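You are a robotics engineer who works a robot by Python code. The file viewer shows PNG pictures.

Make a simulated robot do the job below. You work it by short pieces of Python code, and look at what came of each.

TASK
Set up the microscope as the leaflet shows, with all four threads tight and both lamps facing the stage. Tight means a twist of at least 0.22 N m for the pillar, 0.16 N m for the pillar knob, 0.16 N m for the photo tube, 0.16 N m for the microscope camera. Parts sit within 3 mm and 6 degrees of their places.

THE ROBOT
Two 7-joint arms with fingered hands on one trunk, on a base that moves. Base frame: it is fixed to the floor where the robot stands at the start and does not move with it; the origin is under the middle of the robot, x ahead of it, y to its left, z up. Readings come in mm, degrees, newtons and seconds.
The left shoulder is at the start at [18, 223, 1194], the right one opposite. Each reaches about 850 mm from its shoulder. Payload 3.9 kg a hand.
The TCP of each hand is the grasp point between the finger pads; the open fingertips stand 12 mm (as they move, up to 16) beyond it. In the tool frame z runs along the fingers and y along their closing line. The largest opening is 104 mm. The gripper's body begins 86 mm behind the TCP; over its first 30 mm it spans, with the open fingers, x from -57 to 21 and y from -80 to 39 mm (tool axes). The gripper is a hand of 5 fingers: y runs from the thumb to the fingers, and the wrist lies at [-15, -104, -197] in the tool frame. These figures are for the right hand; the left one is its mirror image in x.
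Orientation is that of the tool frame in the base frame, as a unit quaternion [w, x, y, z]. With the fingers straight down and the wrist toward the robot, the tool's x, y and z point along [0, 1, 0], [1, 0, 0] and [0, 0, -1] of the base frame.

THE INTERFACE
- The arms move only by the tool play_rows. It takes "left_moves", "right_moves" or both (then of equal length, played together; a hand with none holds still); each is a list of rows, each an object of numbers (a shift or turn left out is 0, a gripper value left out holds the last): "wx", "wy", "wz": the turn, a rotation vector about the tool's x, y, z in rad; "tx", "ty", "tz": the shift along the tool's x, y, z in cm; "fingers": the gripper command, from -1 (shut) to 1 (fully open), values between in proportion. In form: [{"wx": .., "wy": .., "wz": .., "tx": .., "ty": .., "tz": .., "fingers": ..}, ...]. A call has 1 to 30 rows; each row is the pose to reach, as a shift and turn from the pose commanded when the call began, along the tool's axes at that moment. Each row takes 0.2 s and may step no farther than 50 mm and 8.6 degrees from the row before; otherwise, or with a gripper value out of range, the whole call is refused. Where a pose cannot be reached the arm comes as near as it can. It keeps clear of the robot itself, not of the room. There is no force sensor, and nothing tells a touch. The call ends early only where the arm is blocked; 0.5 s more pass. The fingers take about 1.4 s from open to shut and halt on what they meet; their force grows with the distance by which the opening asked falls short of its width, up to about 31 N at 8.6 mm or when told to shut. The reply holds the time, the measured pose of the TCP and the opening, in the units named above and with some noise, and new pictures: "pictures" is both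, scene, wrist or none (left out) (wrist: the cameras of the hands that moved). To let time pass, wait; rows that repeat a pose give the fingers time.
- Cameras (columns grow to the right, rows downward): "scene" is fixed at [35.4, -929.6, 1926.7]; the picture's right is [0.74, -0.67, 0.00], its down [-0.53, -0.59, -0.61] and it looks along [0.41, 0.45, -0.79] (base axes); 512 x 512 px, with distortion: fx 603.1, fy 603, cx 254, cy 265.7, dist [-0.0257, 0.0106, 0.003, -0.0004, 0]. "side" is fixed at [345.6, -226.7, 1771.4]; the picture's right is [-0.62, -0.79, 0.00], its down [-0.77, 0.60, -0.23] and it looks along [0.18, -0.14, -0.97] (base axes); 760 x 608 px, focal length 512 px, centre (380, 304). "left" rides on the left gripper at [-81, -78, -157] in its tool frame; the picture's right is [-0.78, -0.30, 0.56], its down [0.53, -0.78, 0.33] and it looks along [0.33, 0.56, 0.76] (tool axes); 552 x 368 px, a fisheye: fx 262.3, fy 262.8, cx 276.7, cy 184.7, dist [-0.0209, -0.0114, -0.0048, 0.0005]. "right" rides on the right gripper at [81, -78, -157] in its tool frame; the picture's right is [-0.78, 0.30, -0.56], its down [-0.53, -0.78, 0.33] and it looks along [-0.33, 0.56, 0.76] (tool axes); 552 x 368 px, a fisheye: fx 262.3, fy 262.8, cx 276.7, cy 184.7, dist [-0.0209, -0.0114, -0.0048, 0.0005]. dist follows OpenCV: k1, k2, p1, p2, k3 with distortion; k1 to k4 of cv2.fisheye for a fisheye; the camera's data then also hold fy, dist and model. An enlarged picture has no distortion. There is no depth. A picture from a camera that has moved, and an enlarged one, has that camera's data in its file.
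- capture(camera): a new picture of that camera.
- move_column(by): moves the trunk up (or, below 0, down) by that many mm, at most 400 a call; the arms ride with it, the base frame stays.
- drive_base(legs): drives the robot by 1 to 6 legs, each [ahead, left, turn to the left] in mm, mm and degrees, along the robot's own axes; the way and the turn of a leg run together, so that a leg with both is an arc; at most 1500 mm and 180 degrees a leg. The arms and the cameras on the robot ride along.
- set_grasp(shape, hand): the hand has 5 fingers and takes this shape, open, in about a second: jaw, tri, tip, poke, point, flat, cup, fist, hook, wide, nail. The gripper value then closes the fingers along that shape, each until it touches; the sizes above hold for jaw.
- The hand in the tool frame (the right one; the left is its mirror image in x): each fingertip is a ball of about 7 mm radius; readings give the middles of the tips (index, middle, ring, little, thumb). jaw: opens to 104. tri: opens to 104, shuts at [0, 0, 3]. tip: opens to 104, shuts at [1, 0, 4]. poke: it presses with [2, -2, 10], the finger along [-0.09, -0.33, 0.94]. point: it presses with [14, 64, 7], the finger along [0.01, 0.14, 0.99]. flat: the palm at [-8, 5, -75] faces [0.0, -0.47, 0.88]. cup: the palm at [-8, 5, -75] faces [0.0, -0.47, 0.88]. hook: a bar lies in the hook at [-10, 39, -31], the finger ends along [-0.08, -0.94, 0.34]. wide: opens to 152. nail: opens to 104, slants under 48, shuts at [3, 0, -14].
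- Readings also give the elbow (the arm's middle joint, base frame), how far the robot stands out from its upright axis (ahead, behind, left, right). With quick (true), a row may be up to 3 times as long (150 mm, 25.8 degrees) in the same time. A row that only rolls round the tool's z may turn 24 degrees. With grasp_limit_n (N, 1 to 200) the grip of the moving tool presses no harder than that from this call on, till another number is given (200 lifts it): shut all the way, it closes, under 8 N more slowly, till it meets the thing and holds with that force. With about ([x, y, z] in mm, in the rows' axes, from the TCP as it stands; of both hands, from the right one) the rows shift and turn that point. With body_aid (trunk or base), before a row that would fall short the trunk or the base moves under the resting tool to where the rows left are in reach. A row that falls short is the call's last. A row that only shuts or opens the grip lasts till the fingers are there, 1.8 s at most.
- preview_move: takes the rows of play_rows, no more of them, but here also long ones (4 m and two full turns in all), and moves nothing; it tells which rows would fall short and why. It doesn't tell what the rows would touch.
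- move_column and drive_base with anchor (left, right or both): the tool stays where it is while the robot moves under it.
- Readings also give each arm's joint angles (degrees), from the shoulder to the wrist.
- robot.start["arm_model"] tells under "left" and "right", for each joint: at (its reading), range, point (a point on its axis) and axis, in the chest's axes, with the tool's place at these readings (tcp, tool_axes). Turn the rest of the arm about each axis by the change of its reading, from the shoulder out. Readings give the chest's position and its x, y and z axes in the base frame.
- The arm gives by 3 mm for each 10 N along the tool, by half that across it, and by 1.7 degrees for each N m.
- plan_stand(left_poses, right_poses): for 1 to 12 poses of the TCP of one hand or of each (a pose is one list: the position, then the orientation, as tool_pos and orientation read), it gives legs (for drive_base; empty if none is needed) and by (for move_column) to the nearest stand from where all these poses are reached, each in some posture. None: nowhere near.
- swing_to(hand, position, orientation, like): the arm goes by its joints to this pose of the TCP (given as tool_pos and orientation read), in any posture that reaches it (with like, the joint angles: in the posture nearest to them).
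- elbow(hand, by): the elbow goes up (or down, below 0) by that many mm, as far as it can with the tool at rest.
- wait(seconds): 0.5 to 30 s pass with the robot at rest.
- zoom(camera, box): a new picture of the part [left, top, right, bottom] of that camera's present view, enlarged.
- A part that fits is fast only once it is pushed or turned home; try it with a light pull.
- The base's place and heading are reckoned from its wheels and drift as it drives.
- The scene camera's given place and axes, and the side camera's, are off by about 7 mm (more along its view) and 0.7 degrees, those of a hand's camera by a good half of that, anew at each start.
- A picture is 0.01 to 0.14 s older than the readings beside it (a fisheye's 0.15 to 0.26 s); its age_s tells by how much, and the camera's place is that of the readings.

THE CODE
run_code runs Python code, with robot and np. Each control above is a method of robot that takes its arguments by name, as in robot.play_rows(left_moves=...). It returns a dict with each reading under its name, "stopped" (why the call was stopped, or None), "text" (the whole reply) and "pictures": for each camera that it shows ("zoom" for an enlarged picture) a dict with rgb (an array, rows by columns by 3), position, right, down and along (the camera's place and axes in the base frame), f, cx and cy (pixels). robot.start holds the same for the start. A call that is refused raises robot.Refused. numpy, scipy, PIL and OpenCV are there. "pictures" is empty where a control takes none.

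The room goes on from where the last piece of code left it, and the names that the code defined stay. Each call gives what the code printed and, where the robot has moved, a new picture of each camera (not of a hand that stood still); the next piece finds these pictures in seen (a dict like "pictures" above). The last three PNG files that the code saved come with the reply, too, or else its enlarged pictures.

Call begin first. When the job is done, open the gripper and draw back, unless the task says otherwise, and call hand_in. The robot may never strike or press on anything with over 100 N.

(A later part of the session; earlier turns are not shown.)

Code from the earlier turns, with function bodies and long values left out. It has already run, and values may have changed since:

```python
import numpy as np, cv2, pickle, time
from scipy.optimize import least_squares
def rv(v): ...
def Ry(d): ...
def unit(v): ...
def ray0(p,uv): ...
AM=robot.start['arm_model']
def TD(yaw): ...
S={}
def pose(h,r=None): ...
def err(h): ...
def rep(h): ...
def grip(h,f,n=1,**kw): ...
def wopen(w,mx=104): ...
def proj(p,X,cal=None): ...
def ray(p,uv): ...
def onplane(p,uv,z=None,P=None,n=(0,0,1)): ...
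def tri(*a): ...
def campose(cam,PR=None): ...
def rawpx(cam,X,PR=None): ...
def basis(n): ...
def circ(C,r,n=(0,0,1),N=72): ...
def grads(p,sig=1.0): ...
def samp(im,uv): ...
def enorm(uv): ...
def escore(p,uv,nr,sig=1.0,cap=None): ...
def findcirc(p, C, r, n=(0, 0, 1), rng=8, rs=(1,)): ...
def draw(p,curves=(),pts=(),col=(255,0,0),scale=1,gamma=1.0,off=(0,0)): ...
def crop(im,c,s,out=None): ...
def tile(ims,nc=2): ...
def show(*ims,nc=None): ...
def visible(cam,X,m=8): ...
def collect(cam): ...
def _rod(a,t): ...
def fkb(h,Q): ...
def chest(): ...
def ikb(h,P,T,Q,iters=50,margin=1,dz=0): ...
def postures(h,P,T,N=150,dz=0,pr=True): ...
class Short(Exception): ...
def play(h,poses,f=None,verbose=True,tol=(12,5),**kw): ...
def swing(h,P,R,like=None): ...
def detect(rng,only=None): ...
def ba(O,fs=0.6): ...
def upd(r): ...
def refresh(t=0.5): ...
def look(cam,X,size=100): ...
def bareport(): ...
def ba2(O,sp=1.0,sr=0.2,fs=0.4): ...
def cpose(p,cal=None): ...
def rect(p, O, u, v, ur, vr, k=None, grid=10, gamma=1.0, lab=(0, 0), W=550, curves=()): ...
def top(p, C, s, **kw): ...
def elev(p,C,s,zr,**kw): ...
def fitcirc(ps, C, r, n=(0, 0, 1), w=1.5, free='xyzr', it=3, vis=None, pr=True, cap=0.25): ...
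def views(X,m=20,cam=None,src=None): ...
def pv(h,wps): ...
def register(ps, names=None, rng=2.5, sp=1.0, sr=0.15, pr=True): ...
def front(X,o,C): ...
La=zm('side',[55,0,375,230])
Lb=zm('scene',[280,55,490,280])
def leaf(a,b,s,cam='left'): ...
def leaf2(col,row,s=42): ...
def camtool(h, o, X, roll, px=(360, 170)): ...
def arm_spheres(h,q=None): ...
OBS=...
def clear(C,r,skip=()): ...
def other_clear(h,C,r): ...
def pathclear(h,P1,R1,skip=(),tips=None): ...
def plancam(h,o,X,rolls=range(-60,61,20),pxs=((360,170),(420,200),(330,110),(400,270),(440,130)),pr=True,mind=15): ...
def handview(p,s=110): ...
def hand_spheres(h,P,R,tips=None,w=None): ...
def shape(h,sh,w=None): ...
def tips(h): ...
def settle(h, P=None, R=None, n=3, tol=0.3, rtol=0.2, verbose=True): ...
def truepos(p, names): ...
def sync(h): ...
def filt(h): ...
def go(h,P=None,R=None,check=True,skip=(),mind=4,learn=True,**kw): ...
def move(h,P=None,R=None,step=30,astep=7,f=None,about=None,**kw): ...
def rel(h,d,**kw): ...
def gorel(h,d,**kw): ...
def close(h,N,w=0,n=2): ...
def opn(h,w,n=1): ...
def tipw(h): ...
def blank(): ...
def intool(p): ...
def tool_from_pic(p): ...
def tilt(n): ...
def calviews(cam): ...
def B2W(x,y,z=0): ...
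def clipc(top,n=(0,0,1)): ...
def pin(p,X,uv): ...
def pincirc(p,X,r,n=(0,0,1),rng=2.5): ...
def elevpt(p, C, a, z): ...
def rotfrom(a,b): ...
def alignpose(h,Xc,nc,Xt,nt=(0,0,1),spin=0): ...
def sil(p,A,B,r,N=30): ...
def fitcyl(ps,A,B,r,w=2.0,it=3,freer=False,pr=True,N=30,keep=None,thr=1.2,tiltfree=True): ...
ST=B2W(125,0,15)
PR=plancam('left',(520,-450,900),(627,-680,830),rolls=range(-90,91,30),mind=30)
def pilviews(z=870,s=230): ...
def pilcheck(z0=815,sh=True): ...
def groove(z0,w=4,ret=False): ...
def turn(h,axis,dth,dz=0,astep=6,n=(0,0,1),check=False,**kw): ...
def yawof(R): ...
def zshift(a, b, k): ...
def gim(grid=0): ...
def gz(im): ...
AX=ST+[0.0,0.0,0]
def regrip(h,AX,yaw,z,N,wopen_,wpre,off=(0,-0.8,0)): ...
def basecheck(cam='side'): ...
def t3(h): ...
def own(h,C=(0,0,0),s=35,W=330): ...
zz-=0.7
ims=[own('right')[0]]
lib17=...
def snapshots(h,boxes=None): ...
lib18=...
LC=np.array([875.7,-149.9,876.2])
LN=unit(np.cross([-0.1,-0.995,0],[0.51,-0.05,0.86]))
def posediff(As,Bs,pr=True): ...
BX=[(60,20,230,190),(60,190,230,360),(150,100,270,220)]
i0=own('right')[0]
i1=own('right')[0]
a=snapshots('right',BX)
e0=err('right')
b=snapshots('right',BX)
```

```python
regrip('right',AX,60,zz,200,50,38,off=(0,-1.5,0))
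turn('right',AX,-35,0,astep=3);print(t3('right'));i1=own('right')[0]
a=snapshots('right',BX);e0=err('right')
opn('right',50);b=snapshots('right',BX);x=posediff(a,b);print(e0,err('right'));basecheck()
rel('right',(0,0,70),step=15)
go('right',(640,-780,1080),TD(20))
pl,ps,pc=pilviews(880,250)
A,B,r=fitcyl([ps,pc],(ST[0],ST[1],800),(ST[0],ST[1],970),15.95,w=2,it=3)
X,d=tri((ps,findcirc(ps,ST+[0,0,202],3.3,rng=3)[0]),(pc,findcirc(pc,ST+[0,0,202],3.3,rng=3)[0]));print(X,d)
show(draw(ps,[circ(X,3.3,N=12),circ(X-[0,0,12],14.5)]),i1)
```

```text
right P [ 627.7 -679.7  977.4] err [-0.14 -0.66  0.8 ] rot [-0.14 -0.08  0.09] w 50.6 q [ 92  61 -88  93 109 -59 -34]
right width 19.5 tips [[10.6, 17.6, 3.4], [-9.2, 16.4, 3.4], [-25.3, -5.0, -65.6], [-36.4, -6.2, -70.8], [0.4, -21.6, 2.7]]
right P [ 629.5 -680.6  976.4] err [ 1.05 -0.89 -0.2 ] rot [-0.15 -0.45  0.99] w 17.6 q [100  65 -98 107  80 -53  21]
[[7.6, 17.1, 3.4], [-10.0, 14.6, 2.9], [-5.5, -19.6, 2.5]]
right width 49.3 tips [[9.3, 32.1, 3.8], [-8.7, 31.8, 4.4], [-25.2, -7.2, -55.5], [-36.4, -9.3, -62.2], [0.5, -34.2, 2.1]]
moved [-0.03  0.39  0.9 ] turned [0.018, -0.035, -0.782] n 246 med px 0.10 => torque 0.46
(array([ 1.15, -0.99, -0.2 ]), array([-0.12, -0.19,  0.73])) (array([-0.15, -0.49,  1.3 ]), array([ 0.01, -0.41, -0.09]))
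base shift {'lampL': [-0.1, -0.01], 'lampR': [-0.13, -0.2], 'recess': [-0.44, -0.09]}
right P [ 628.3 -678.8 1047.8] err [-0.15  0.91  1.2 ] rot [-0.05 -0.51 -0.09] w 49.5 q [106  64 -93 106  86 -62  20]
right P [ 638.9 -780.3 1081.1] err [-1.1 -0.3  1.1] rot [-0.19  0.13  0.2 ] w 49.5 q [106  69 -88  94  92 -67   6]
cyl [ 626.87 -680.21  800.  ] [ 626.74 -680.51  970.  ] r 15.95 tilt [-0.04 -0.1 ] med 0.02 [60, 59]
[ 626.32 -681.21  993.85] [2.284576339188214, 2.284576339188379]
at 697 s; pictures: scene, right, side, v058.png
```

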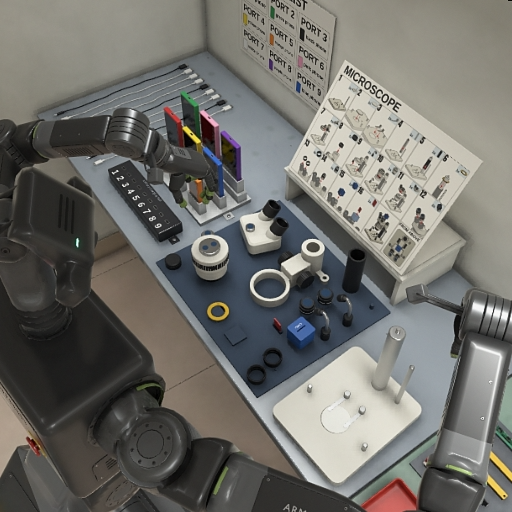

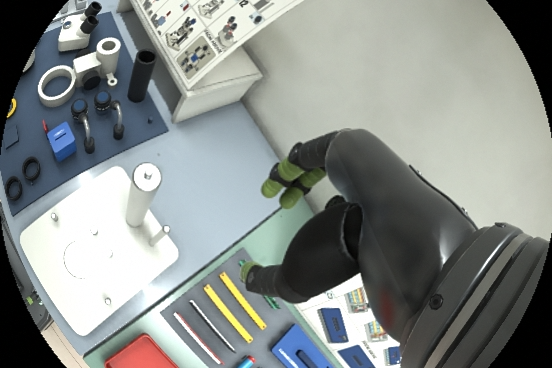

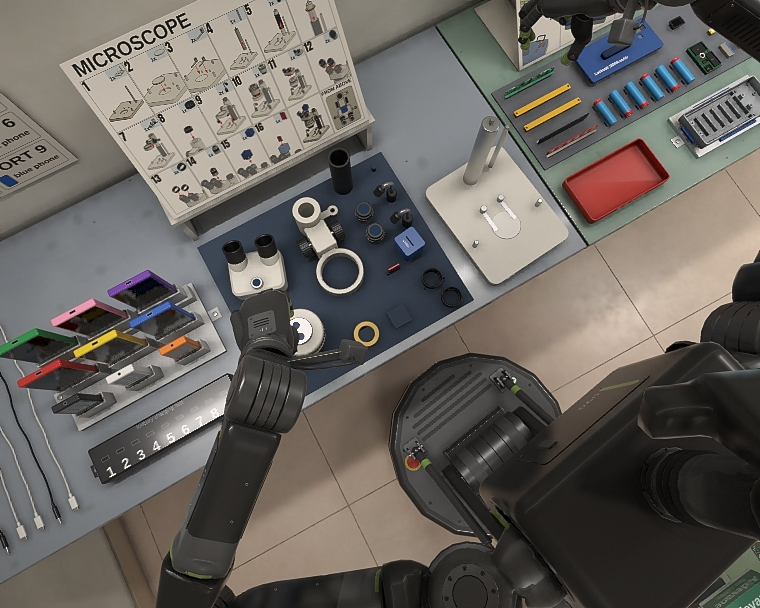

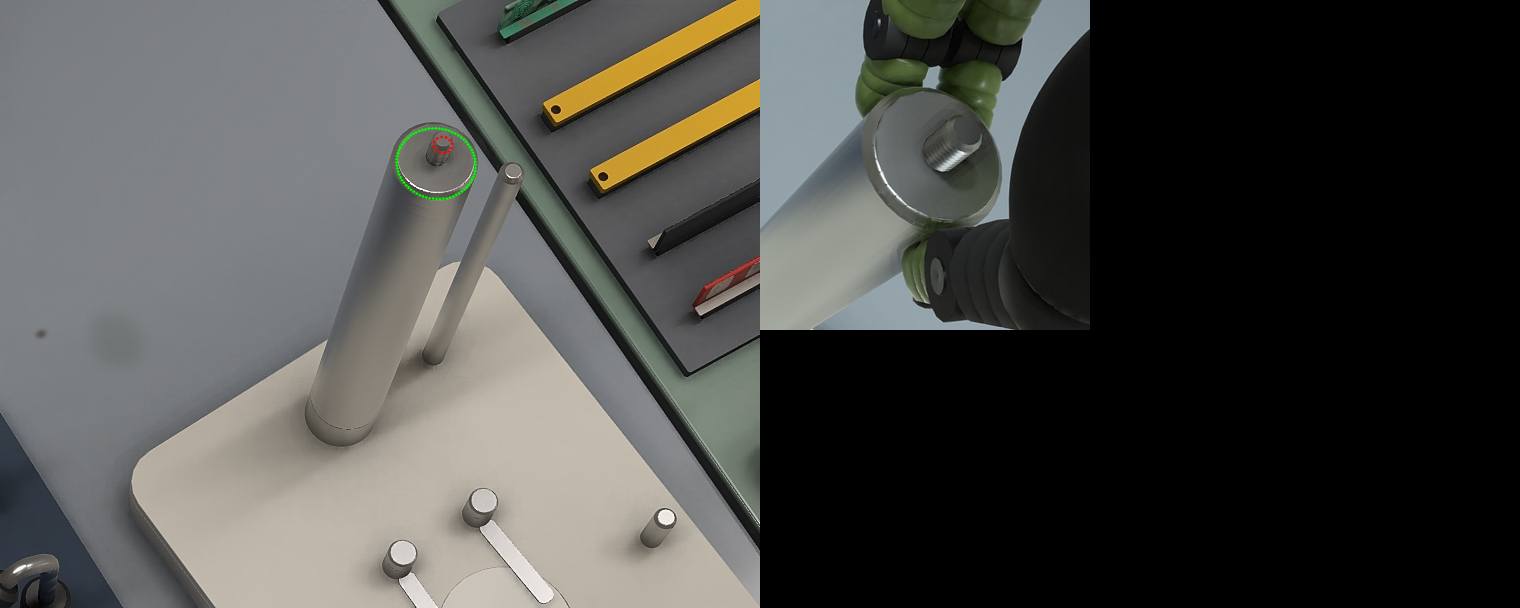

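```python
AX=np.array([626.8,-680.4,985.6]);OBS['pillar']=(626.8,-680.4,16,780,986);OBS['pstud']=(626.8,-680.4,4,986,998);OBS.pop('stud')
ps=look('side',(800,-500,860),200);pc=look('scene',(800,-500,860),230)
C,r,_=fitcirc([ps,pc],PT['sleeve'],16.4);C2,r2,_=fitcirc([ps,pc],C,20.5,vis=lambda X,o,C:~front(X,o,C))
A,B,r=fitcyl([ps,pc],(C[0],C[1],775),(C[0],C[1],880),20.5,freer=True,tiltfree=False)
show(ps,pc)
```

```text
circ [ 784.55 -462.7   884.82] r 16.35 n  med 0.07 N 186
circ [ 784.35 -462.62  885.87] r 20.89 n  med 0.10 N 96
cyl [ 784.63 -462.56  775.  ] [ 784.63 -462.56  880.  ] r 20.76 tilt [0. 0.] med 0.10 [60, 60]
at 697 s; pictures: v059.png
```

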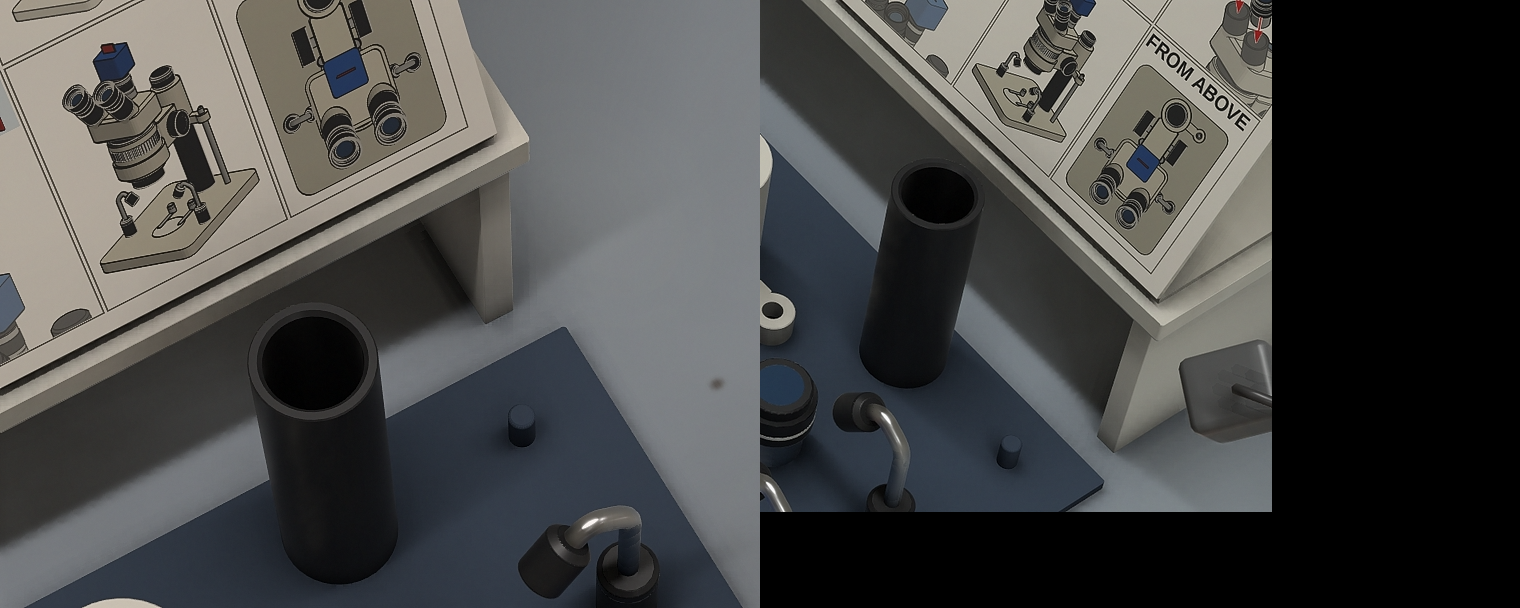

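```python
SH,d=tri((ps,(528,140)),(pc,(403,323)));print(SH,d);L3,d=tri((ps,(496,133)),(pc,(397,299)));print(L3,d)
c1,_=tri((La,(10,154)),(Lb,(165,14)));c2,_=tri((La,(287,521)),(Lb,(37,258)))
LC=L3;LN=unit(np.cross(c2-L3,c1-c2));LN*=-np.sign(LN[0]);LU=unit((c2-L3)*[1,1,0]);print(LN,LU)
lib19=r'''
def clear(C,r,skip=()):
    out={}
    for n,(x,y,ro,z0,z1) in OBS.items():
        if n in skip:continue
        dh=np.hypot(C[:,0]-x,C[:,1]-y)-ro;dv=np.maximum(C[:,2]-z1,z0-C[:,2]);d=np.where((dh>0)&(dv>0),np.hypot(dh,dv),np.maximum(dh,dv))-r;out[n]=d.min()
    if 'table' not in skip:
        dh=410-C[:,0];dv=C[:,2]-764.3;out['table']=(np.where((dh>0)&(dv>0),np.hypot(dh,dv),np.maximum(dh,dv))-r).min()
    u=(C-SH)@LU;du=np.maximum(-u,u-440);fw=np.array([-LU[1],LU[0],0.]);fw*=-np.sign(fw[0])
    out['leaflet']=(np.maximum(np.maximum((C-LC)@LN,np.maximum(C[:,2]-1140,LC[2]-5-C[:,2])),du)-r).min()
    out['shelf']=(np.maximum(np.maximum((C-SH)@fw,C[:,2]-SH[2]),du)-r).min()
    return sorted(((round(float(v),1),k) for k,v in out.items()))[:3]
def tipsfor(h,sh,w):
    s=-1 if h=='left' else 1;y=w/2+7
    if sh=='tri':T=[[8.7,y,4],[-8.9,y,4],[-25,-7,-56],[-36,-8,-62],[0,-y-0.5,3]]
    elif sh=='jaw':T=[[6,y,4],[-11,y,4],[-27,y+1,0],[-43,y+3,-13],[0,-y-0.5,3]]
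    elif sh=='tip':T=[[0,y,4],[-9,-4,-47],[-25,-7,-56],[-36,-8,-62],[0,-y-0.5,3]]
    return np.array(T,float)*[s,1,1]
def evalpose(h,P,R,sh,w,skip=(),dz=0):
    C,r=hand_spheres(h,np.array(P,float),R,tipsfor(h,sh,w));c=clear(C,r,skip)[:2]
    rg=np.array(AM[h]['range']);Q0=np.array([S['r'][h+'_joint angles'],[70,40,-70,100,50,-70,50],[40,30,-40,100,30,-50,30],[90,30,-100,80,90,-60,-30],[90,30,-100,80,30,-60,110]],float)
    Q,ok,E=ikb(h,P,R,Q0,40,dz=dz)
    if not ok.any():return c,None
    mg=np.minimum(Q-rg[:,0],rg[:,1]-Q).min(1);mg[~ok]=-1;i=mg.argmax();return c,round(float(mg[i])),np.round(Q[i]).astype(int).tolist()
'''
open('lib19.py','w').write(lib19); exec(lib19)
SL=np.array([784.6,-462.6,885.3])
for yaw in (-40,-20,0,20):
    for a in (35,45):
        R=TD(yaw)@Ry(-a)
        print(yaw,a,'up',-R[:,2],evalpose('left',SL-[0,0,18],R,'tri',54,['sleeve']))
        print('    ',evalpose('left',(AX[0],AX[1],883),R,'tri',50),evalpose('left',(AX[0],AX[1],1110),R,'tri',50)[1:])
```

```text
[ 813.38 -571.43  869.7 ] [0.42596474015388497, 0.4259647401538941]
[ 819.14 -562.8   874.11] [0.021938760262673718, 0.021938760262594982]
[-0.85  0.11  0.51] [0.14 0.99 0.  ]
-40 35 up [0.37 0.44 0.82] ([(-12.4, 'leaflet'), (-6.6, 'shelf')], None)
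     ([(8.9, 'pillar'), (19.4, 'rod')], 11, [76, -12, -89, 44, 101, -37, 15]) (13, [100, -10, -84, 49, 109, -52, 27])
-40 45 up [0.45 0.54 0.71] ([(-16.3, 'leaflet'), (-9.7, 'shelf')], None)
     ([(8.7, 'pillar'), (19.8, 'rod')], 11, [73, -12, -85, 39, 115, -39, 2]) (15, [96, -8, -82, 49, 117, -49, 24])
-20 35 up [0.2  0.54 0.82] ([(-11.6, 'leaflet'), (-8.2, 'shelf')], 28, [78, 5, -89, 33, 118, -38, 0])
     ([(8.9, 'pillar'), (31.0, 'rod')], 16, [81, -7, -100, 62, 62, -31, 77]) (17, [105, -6, -92, 66, 87, -46, 70])
-20 45 up [0.24 0.66 0.71] ([(-14.5, 'leaflet'), (-8.2, 'shelf')], 20, [73, 2, -76, 22, 124, -45, -13])
     ([(8.7, 'pillar'), (31.4, 'rod')], 18, [79, -5, -101, 63, 67, -20, 77]) (21, [104, -2, -94, 70, 90, -35, 73])
0 35 up [-0.    0.57  0.82] ([(-4.7, 'leaflet'), (-4.6, 'shelf')], 35, [82, 12, -102, 56, 75, -25, 68])
     ([(8.9, 'pillar'), (36.0, 'pstud')], 14, [74, -9, -93, 69, 33, -51, 108]) (15, [107, -8, -92, 72, 67, -57, 104])
0 45 up [-0.    0.71  0.71] ([(-6.8, 'leaflet'), (-4.6, 'shelf')], 37, [80, 14, -103, 55, 89, -15, 58])
     ([(8.7, 'pillar'), (42.5, 'rod')], 18, [67, -5, -87, 72, 23, -45, 111]) (19, [104, -4, -92, 79, 59, -50, 115])
20 35 up [-0.2   0.54  0.82] ([(0.6, 'shelf'), (1.1, 'leaflet')], 34, [76, 11, -91, 64, 37, -45, 108])
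     ([(8.9, 'pillar'), (34.2, 'rod')], 7, [70, -16, -89, 67, 20, -71, 124]) (8, [105, -15, -88, 70, 56, -76, 123])
20 45 up [-0.24  0.66  0.71] ([(0.9, 'shelf'), (1.7, 'leaflet')], 37, [75, 14, -94, 67, 28, -35, 121])
     ([(8.7, 'pillar'), (33.8, 'rod')], 11, [61, -12, -83, 72, 6, -66, 127]) (12, [100, -11, -86, 79, 44, -74, 132])
at 697 s; pictures: none, as the robot has not moved
```

```python
for a in (45,60,75):
    for yaw in (35,50,65):
        R=TD(yaw)@Ry(-a);print('pick',yaw,a,evalpose('left',SL-[0,0,18]-R@[0,0,4],R,'tri',56,['sleeve']))
    for yaw in (-10,10,30):
        R=TD(yaw)@Ry(-a);print('   place',yaw,a,evalpose('left',np.array((AX[0],AX[1],883))-R@[0,0,4],R,'tri',50),evalpose('left',(AX[0],AX[1],1110),R,'tri',50)[1:])
```

```text
pick 35 45 ([(5.5, 'shelf'), (7.3, 'leaflet')], 34, [74, 11, -94, 70, 19, -53, 138])
pick 50 45 ([(12.0, 'shelf'), (12.4, 'leaflet')], 26, [61, 3, -72, 66, 3, -70, 134])
pick 65 45 ([(18.9, 'leaflet'), (19.6, 'shelf')], 17, [73, -5, -92, 56, 17, -79, 155])
   place -10 45 ([(9.0, 'pillar'), (39.4, 'rod')], 20, [73, -3, -92, 70, 39, -33, 100]) (21, [105, -2, -95, 75, 72, -39, 98])
   place 10 45 ([(9.0, 'pillar'), (41.9, 'rod')], 16, [64, -7, -84, 75, 14, -56, 120]) (16, [102, -7, -89, 80, 50, -62, 125])
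   place 30 45 ([(9.0, 'pillar'), (31.0, 'rod')], 7, [72, -16, -97, 70, 16, -74, 147]) (7, [98, -16, -84, 75, 40, -84, 138])
pick 35 60 ([(6.3, 'leaflet'), (7.2, 'shelf')], 30, [45, 7, -52, 72, -9, -43, 120])
pick 50 60 ([(13.0, 'leaflet'), (13.5, 'shelf')], 24, [45, 1, -55, 70, -23, -58, 137])
pick 65 60 ([(20.5, 'leaflet'), (21.4, 'shelf')], 17, [48, -6, -59, 61, -29, -72, 149])
   place -10 60 ([(8.8, 'pillar'), (41.0, 'rod')], 23, [70, 0, -96, 69, 23, -16, 122]) (26, [91, 3, -84, 81, 56, -35, 105])
   place 10 60 ([(8.8, 'pillar'), (42.1, 'rod')], 20, [66, -3, -94, 77, 0, -44, 148]) (21, [90, -2, -83, 88, 30, -58, 135])
   place 30 60 ([(8.8, 'pillar'), (31.2, 'rod')], 10, [65, -12, -98, 74, -3, -69, 162]) (11, [91, -12, -84, 85, 23, -81, 150])
pick 35 75 ([(-3.1, 'bore'), (4.6, 'leaflet')], 22, [32, -1, -33, 69, -24, -22, 121])
pick 50 75 ([(10.6, 'bore'), (11.0, 'leaflet')], 19, [34, -4, -40, 67, -49, -40, 149])
pick 65 75 ([(13.7, 'lamp1'), (18.3, 'leaflet')], 9, [38, -10, -47, 59, -57, -59, 163])
   place -10 75 ([(8.6, 'pillar'), (23.9, 'lamp1')], 24, [64, 1, -94, 63, 117, 7, 31]) (28, [82, 5, -82, 83, 41, -23, 120])
   place 10 75 ([(8.6, 'pillar'), (42.0, 'lamp1')], 14, [31, -9, -53, 74, -14, -23, 112]) (23, [80, 1, -82, 91, 11, -51, 149])
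   place 30 75 ([(8.6, 'pillar'), (31.3, 'rod')], 8, [29, -15, -61, 72, -48, -45, 147]) (9, [63, -14, -68, 90, -11, -76, 140])
at 697 s; pictures: none, as the robot has not moved
```

```python
go('right',(560,-850,1060),TD(20))
opn('left',62)
R=TD(52)@Ry(-45);GC=SL-[0,0,21];P=GC-R@[0,-0.5,4]
go('left',(620,-350,1000),TD(20)@Ry(-25))
go('left',P+[-25,0,90],R)
go('left',P+[0,0,45],R,step=15)
go('left',P,R,step=8,mind=2)
p=look('left',GC,130);q=intool(p)
Ct=R.T@(SL-P);nt=R.T@[0,0,1.]
C,r,n=fitcirc([q],Ct,16.35,nt,free='xyz',w=2.5);print(R@(C-Ct))
show(draw(q,[circ(Ct,16.35,nt),circ(C,16.35,nt)],tips('left')),look('scene',GC,200))
```

```text
right P [ 561.2 -849.5 1061.7] err [1.2 0.5 1.7] rot [-0.04 -0.25  0.11] w 49.5 q [104  87 -86 103  96 -68  -3]
left width 62.4 tips [[-9.0, 37.9, 4.4], [9.0, 37.9, 4.1], [24.4, -7.1, -56.1], [36.1, -7.8, -61.7], [-0.3, -38.8, 2.7]]
left P [ 624.5 -350.2  999.9] err [ 4.5 -0.2 -0.1] rot [0.05 0.32 0.21] w 62.5 q [ 66  33 -58 118  38 -93  95]
left P [ 759.8 -461.   955.6] err [ 2.12 -0.54 -1.53] rot [ 0.1  -0.08 -0.11] w 62.5 q [ 63   4 -64  80   3 -86 127]
left P [ 781.7 -461.1  912.1] err [-0.98 -0.64 -0.03] rot [ 0.06 -0.18 -0.1 ] w 62.5 q [ 62   2 -66  71   1 -77 129]
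left P [ 782.9 -460.5  866.8] err [ 0.22 -0.04 -0.33] rot [ 0.1  -0.08 -0.11] w 62.5 q [ 59   2 -68  67  -1 -72 133]
circ [-14.03   0.58 -10.3 ] r 16.35 n  med 0.04 N 96
[ 0.51  0.97 -0.97]
left width 62.5 tips [[-9.0, 37.9, 4.4], [9.0, 37.9, 4.1], [24.4, -7.1, -56.1], [36.1, -7.8, -61.7], [-0.3, -38.8, 2.7]]
at 709 s; pictures: scene, right, left, side, v060.png
```

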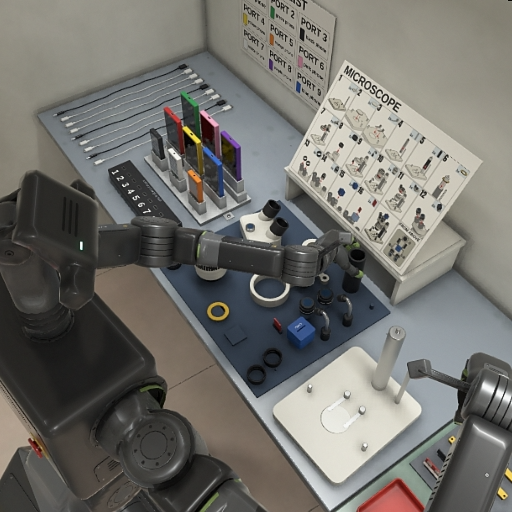

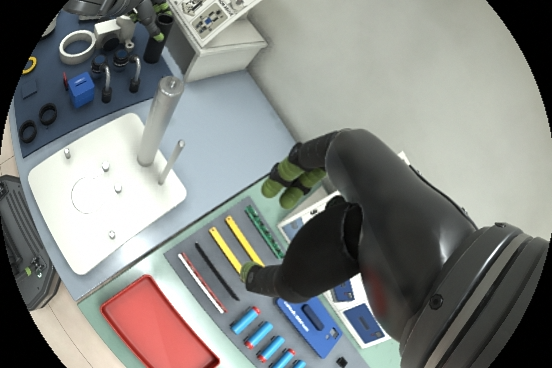

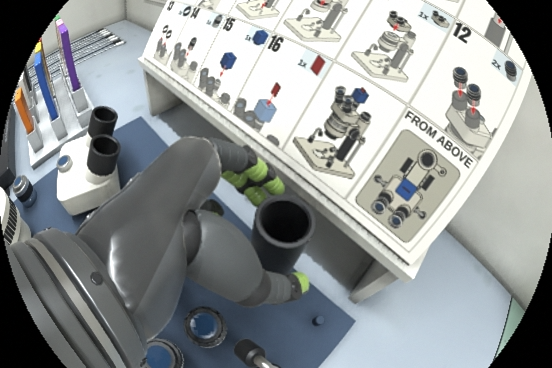

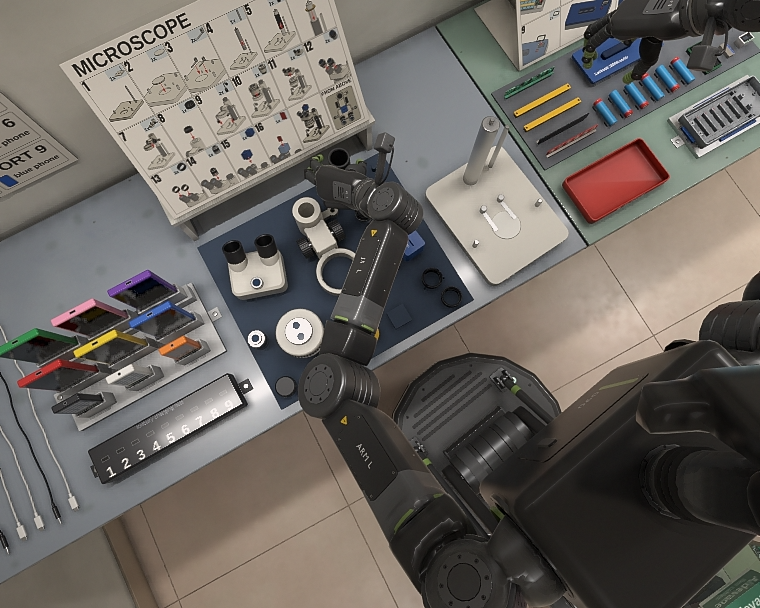

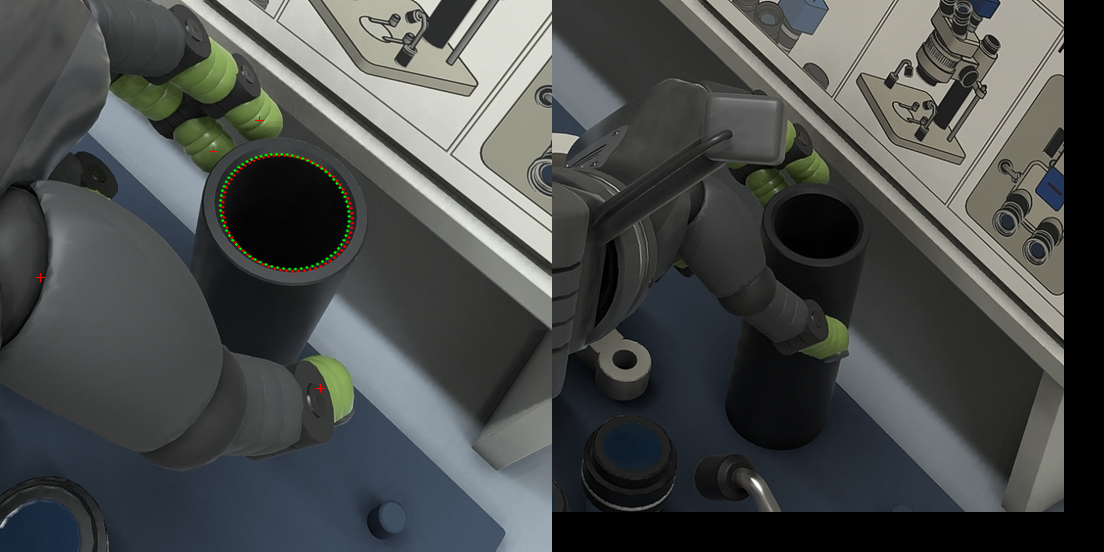

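```python
rel('left',(0.4,0.8,0));opn('left',48);close('left',14);OBS.pop('sleeve')
def slv():
    p=look('left',pose('left')[0],130);q=intool(p);C,r,n=fitcirc([q],Ct,16.35,nt,free='xyz',w=3);return q,C
q,Ct=slv()
rel('left',(0,0,10),step=3);refresh(3);tips('left');q,Ct=slv()
rel('left',(0,0,25),step=5);tips('left');q,Ct=slv()
show(draw(q,[circ(Ct,16.35,nt)]),look('scene',GC,220))
```

```text
left P [ 783.4 -460.4  867.1] err [ 0.32 -0.74 -0.03] rot [ 0.15 -0.1   0.03] w 62.5 q [ 59   2 -68  67  -1 -72 132]
left width 47.8 tips [[-9.6, 31.0, 4.8], [8.8, 31.5, 4.0], [24.4, -7.1, -56.1], [36.1, -7.8, -61.7], [0.5, -32.1, 3.0]]
left width 34.1 tips [[-8.5, 23.1, 4.0], [9.3, 22.2, 3.9], [24.5, -4.0, -65.3], [37.3, -5.7, -70.5], [-0.1, -27.2, 3.5]]
circ [-14.63  -0.32 -10.43] r 16.35 n  med 0.03 N 90
left P [ 782.8 -460.6  876.9] err [-0.28 -0.94 -0.23] rot [ 0.2  -0.11 -0.07] w 34.1 q [ 59   2 -68  68  -1 -74 132]
left width 34.2 tips [[-8.5, 23.1, 4.0], [9.5, 22.9, 3.9], [26.2, -4.9, -64.5], [37.3, -5.7, -70.5], [-0.1, -27.2, 3.5]]
circ [-14.64  -0.61 -10.93] r 16.35 n  med 0.04 N 90
left P [ 783.9 -459.5  901.5] err [ 0.82  0.16 -0.63] rot [ 0.2  -0.11 -0.07] w 34.2 q [ 61   2 -66  70   1 -76 129]
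left width 34.2 tips [[-8.5, 23.1, 4.0], [9.5, 22.9, 3.9], [26.2, -4.9, -64.5], [37.3, -5.7, -70.5], [-1.3, -26.6, 2.7]]
circ [-14.57  -0.25 -10.55] r 16.35 n  med 0.06 N 92
at 719 s; pictures: scene, left, side, v061.png
```

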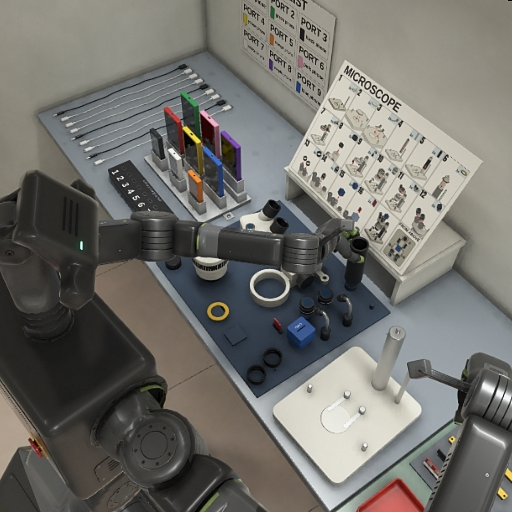

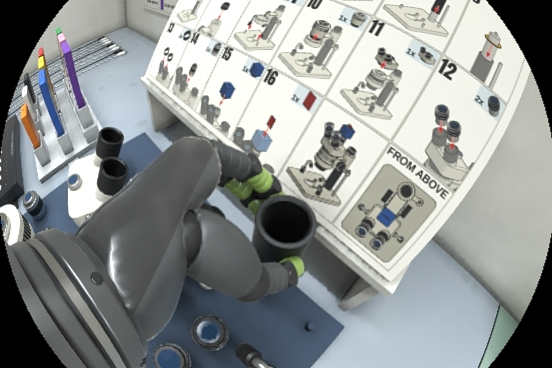

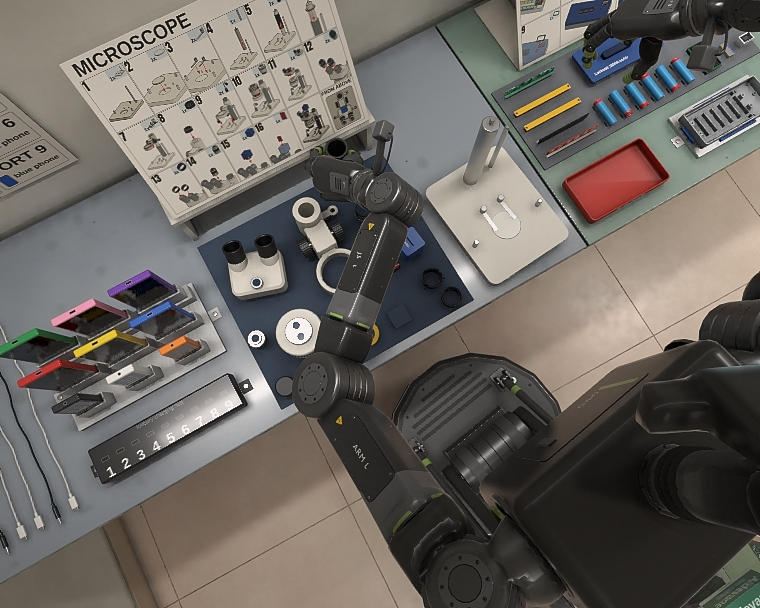

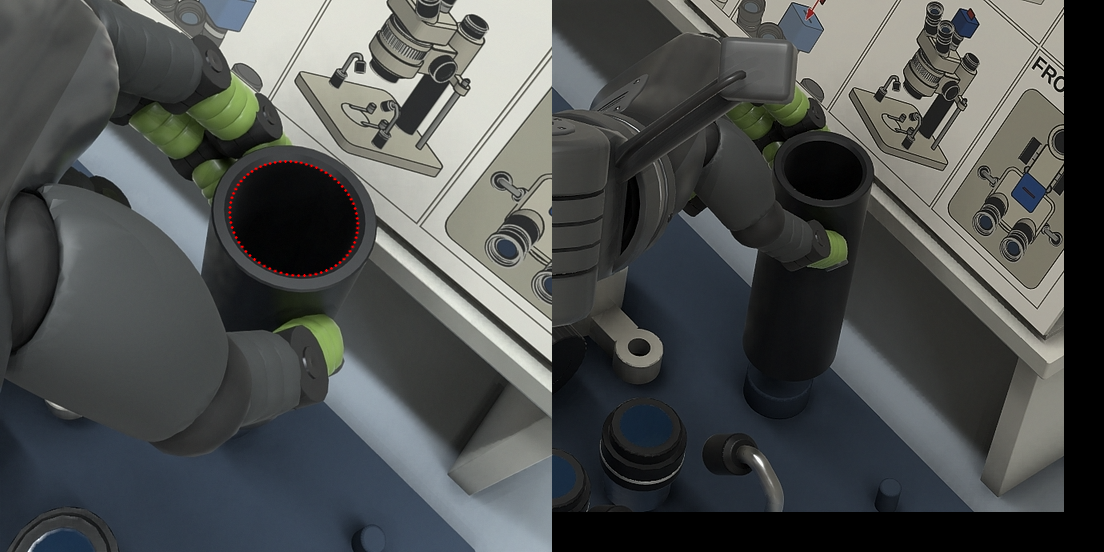

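```python
rel('left',(0,0,70),step=15)
go('left',(720,-500,1120),TD(35)@Ry(-45),step=20,astep=5)
R=TD(5)@Ry(-45);P=np.array([AX[0],AX[1],1005+121])-R@Ct
go('left',P,R,step=20,astep=5);tips('left');q,Ct=slv()
def slviews(z):return look('side',(AX[0],AX[1],z),200),look('scene',(AX[0],AX[1],z),200)
ps,pc=slviews(1030)
A,B,r=fitcyl([ps,pc],(AX[0],AX[1],1008),(AX[0],AX[1],1085),20.76,w=4,it=4)
A2,B2,r2=fitcyl([ps,pc],(AX[0],AX[1],930),(AX[0],AX[1],980),15.95,w=2,it=3,tiltfree=False)
show(draw(ps,[sil(ps,A,B,r),sil(ps,A2,B2,r2)])[30:580,100:650],draw(pc,[sil(pc,A,B,r),sil(pc,A2,B2,r2)]))
```

```text
left P [ 782.5 -458.2  972.2] err [-0.58  1.46  0.07] rot [ 0.2  -0.11 -0.07] w 34.4 q [ 67   3 -64  75   6 -83 126]
left P [ 720.  -500.1 1120.9] err [ 0.  -0.1  0.9] rot [-0.06  0.11  0.15] w 34.4 q [ 77   4 -55  90  22 -92 110]
left P [ 628.7 -677.5 1110.5] err [1.89 0.05 2.26] rot [-0.3   0.2   0.18] w 34.2 q [ 93  -4 -78  82  46 -64 113]
left width 34.2 tips [[-8.5, 23.1, 4.0], [9.5, 22.9, 3.9], [26.2, -4.9, -64.5], [37.3, -5.7, -70.5], [0.3, -26.9, 2.9]]
circ [-16.52  -3.45 -15.24] r 16.35 n  med 0.14 N 93
cyl [ 628.72 -683.73 1008.  ] [ 628.55 -681.8  1085.  ] r 20.76 tilt [-0.13  1.43] med 0.13 [30, 56]
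cyl [ 626.34 -680.69  930.  ] [ 626.34 -680.69  980.  ] r 15.95 tilt [0. 0.] med 0.10 [19, 60]
at 726 s; pictures: scene, left, side, v062.png
```

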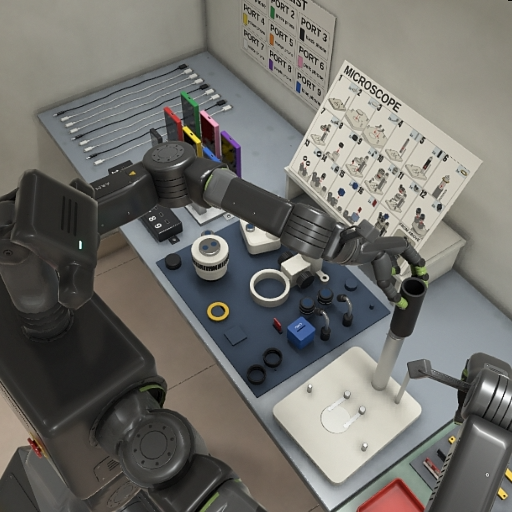

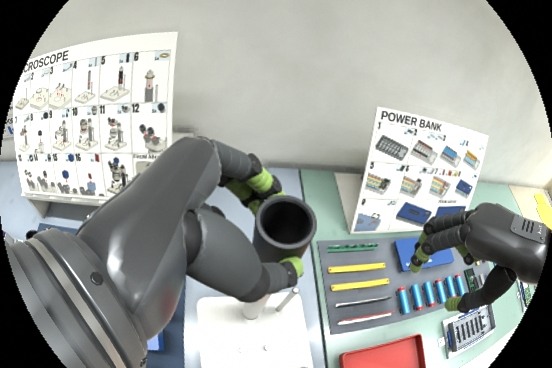

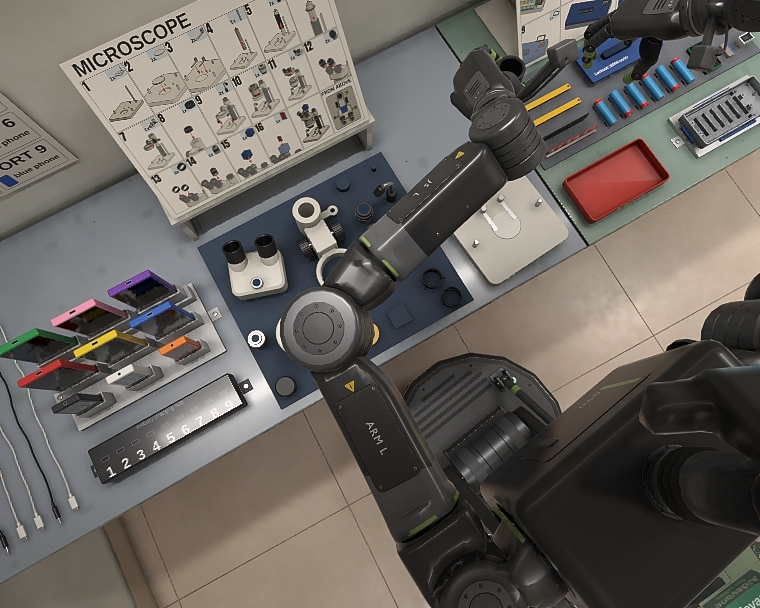

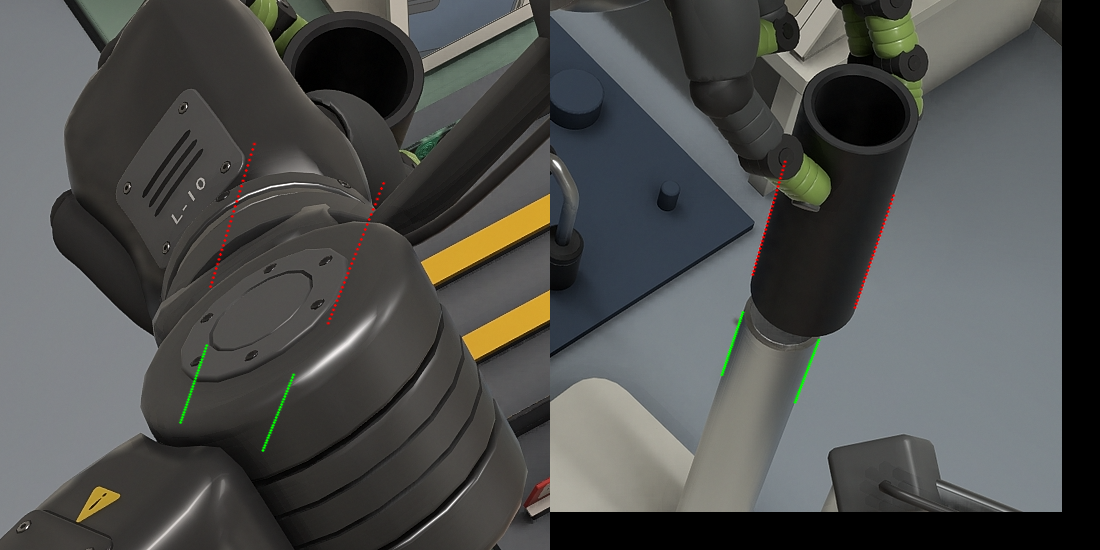

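```python
opn('right',30)
PRr=plancam('right',(560,-930,1030),(627,-680,1010),rolls=range(-90,91,30),mind=35)
print(pathclear('right',*PRr),pv('right',[PRr]))
```

```text
right width 28.6 tips [[9.2, 21.9, 4.8], [-8.8, 21.6, 3.9], [-25.2, -7.2, -55.5], [-36.0, -8.3, -62.3], [0.2, -23.5, 3.1]]
cam pose [ 575.25 -795.03  892.73] z [-0.24  0.94 -0.25] y [ 0.94  0.16 -0.31] [ 26.  58. -22.  62. 130. -77.   2.] clear 46.5 (440, 130) 90
[(46.5, 'rod'), (84.5, 'pillar'), (89.1, 'table')] None
at 728 s; pictures: scene, right, side
```

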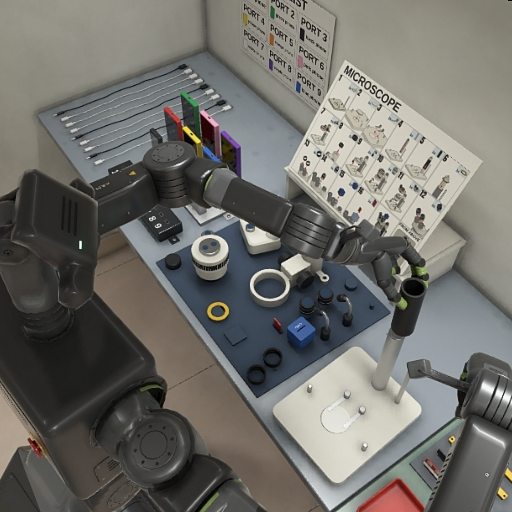

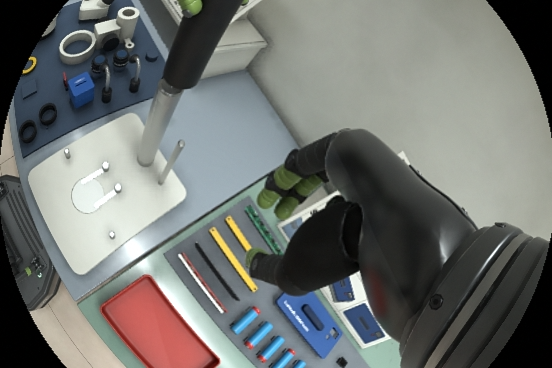

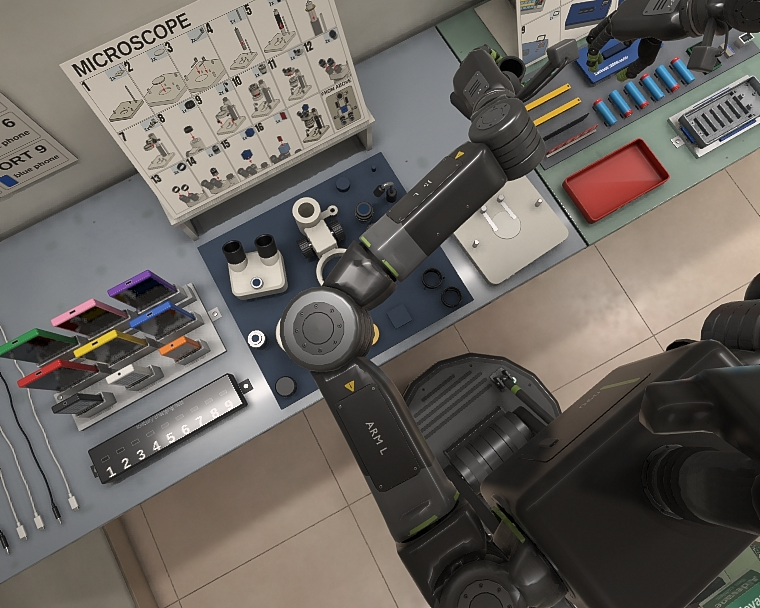

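```python
PRr=plancam('right',(580,-940,1080),(627,-680,1000),rolls=range(-30,31,15),mind=40)
go('right',*PRr,mind=25)
def pincyl(p,X,z0,z1,r,w=3):
    p['fix']=None;A,B,_=fitcyl([p],(X[0],X[1],z0),(X[0],X[1],z1),r,w=w,it=4,pr=False);M=(A+B)/2
    o,_=cpose(p);d=M-o;d[2]=0;d=unit(d);s=np.array([d[1],-d[0],0]);t=-((M-[X[0],X[1],M[2]])@s)*s;ang=np.arctan2((B-A)@s,z1-z0)
    p['fix']=(M,t,rv(-d*ang));print('pincyl',p['cam'],t,round(np.degrees(ang),2))
def slvfit(zb):
    pr_=look('right',(AX[0],AX[1],1000),240);pc=look('scene',(AX[0],AX[1],1010),220)
    pincyl(pr_,AX,900,min(zb-10,980),15.95);pincyl(pc,AX,900,min(zb-25,975),15.95)
    A,B,r=fitcyl([pr_,pc],(AX[0],AX[1],zb+3),(AX[0],AX[1],zb+80),20.76,w=4,it=4);print('off',A[:2]-AX[:2],B[:2]-AX[:2])
    show(elev(pr_,AX,80,(940,1100),grid=10,curves=[sil(pr_,A,B,r),sil(pr_,AX-[0,0,80],AX,15.95)]),draw(pc,[sil(pc,A,B,r),sil(pc,AX-[0,0,80],AX,15.95)]))
    return A,B
A,B=slvfit(1005)
```

```text
cam pose [ 701.61 -844.04  964.69] z [ 0.06  0.68 -0.73] y [0.74 0.46 0.49] [ 72.  45. -50.  16. 135. -89. -67.] clear 124.8 (440, 130) 30
right P [ 701.6 -844.1  965.2] err [-0.01 -0.06  0.51] rot [ 0.12 -0.2  -0.13] w 28.6 q [ 76  49 -78  22 160 -84 -70]
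pincyl right [ 0.34 -0.05  0.  ] -0.04
pincyl scene [-0.04  0.09 -0.  ] 0.09
cyl [ 630.27 -679.62 1008.  ] [ 627.78 -685.29 1085.  ] r 20.76 tilt [-1.85 -4.21] med 0.35 [60, 42]
off [3.47 0.78] [ 0.98 -4.89]
at 731 s; pictures: scene, right, side, v063.png
```

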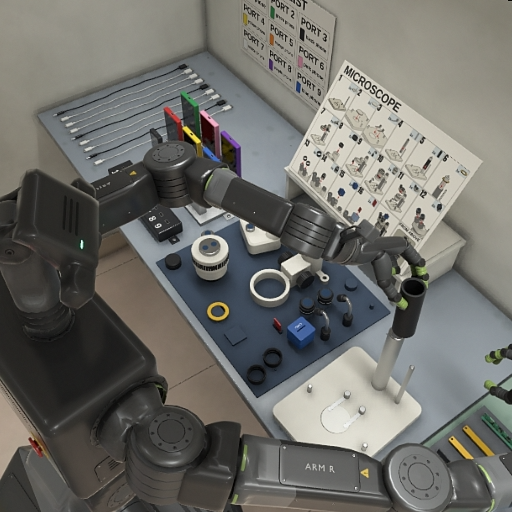

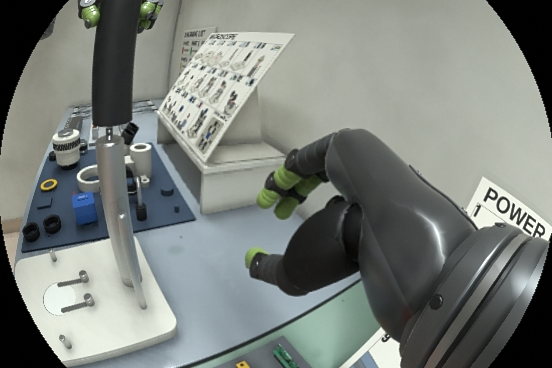

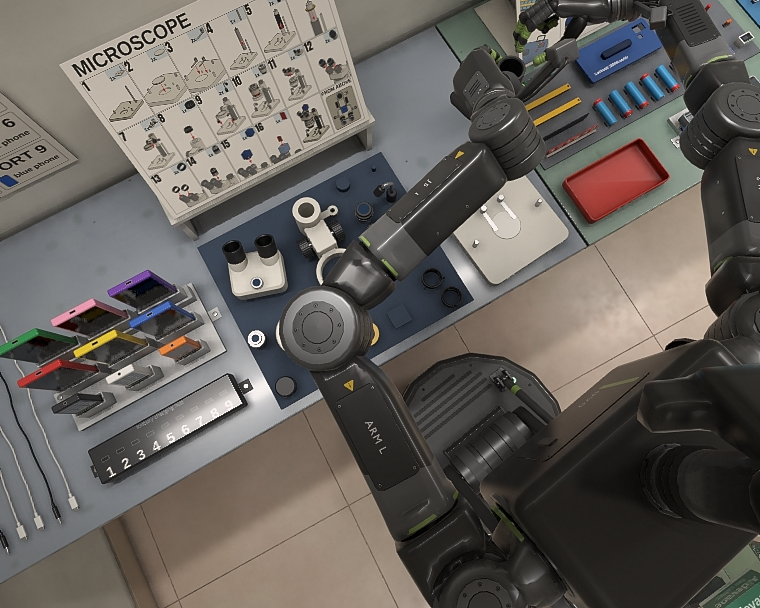

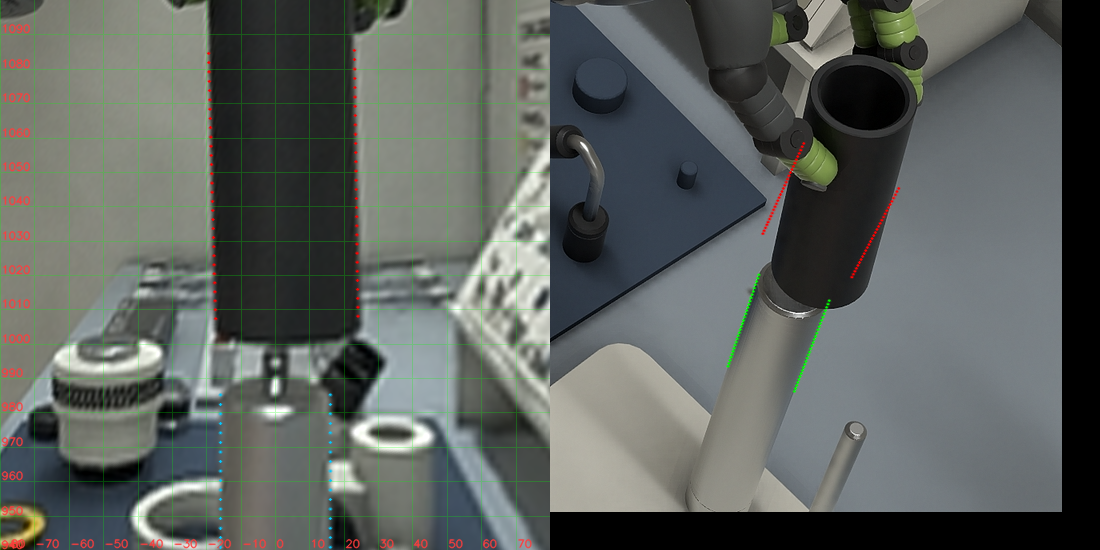

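```python
def slvfit(A0,B0,w=2.5):
    zb=A0[2]-3
    pr_=look('right',(AX[0],AX[1],995),130);pr2=look('right',(AX[0],AX[1],1040),130);pc=look('scene',(AX[0],AX[1],1010),220)
    pincyl(pr_,AX,940,min(zb-10,980),15.95);pr2['fix']=pr_['fix']
    A,B,r=fitcyl([pr_,pr2,pc],A0,B0,20.76,w=w,it=4);print('off',A[:2]-AX[:2],B[:2]-AX[:2])
    show(elev(pr_,AX,50,(950,1050),grid=10,curves=[sil(pr_,A,B,r),sil(pr_,AX-[0,0,80],AX,15.95)]),draw(pc,[sil(pc,A,B,r),sil(pc,AX-[0,0,80],AX,15.95)]))
    return A,B
A,B=slvfit(np.array([629,-683.6,1008]),np.array([627.8,-682,1085]))
```

```text
pincyl right [ 0.2  -0.03  0.  ] -0.32
cyl [ 629.42 -687.91 1008.1 ] [ 628.75 -682.93 1085.03] r 20.76 tilt [-0.5  3.7] med 0.13 [60, 60, 58]
off [ 2.62 -7.51] [ 1.95 -2.53]
at 731 s; pictures: v064.png
```

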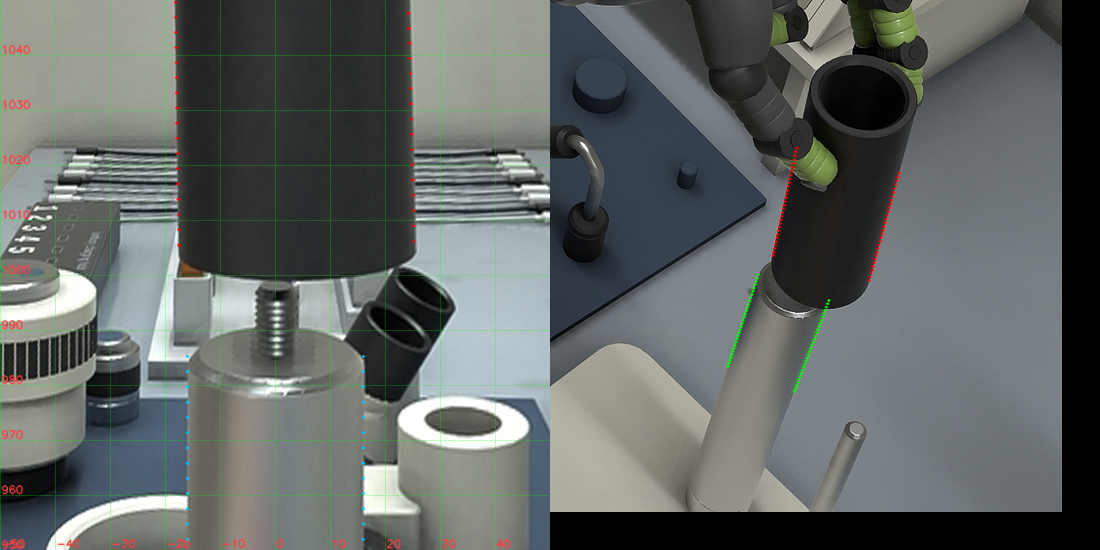

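```python
n=unit(B-A);Xb=A-n*2
move('left',*alignpose('left',Xb,n,AX+[0,0,8]),step=4,astep=2)
A,B=slvfit(AX+[0,0,11],AX+[0,0,88]);tips('left')
```

```text
left P [ 625.9 -676.2 1096.1] err [ 0.84  0.32 -0.12] rot [-0.01 -0.03 -0.03] w 31.8 q [100  -5 -87  80  53 -61 116]
pincyl right [ 0.07 -0.01  0.  ] -0.21
cyl [ 626.18 -681.69  996.6 ] [ 625.7  -681.27 1073.6 ] r 20.76 tilt [-0.36  0.31] med 0.11 [60, 60, 58]
off [-0.62 -1.29] [-1.1  -0.87]
left width 31.8 tips [[-8.5, 23.1, 4.0], [9.5, 22.9, 3.9], [26.2, -4.9, -64.5], [37.3, -5.7, -70.5], [-0.4, -26.7, 3.6]]
at 733 s; pictures: scene, left, side, v065.png
```

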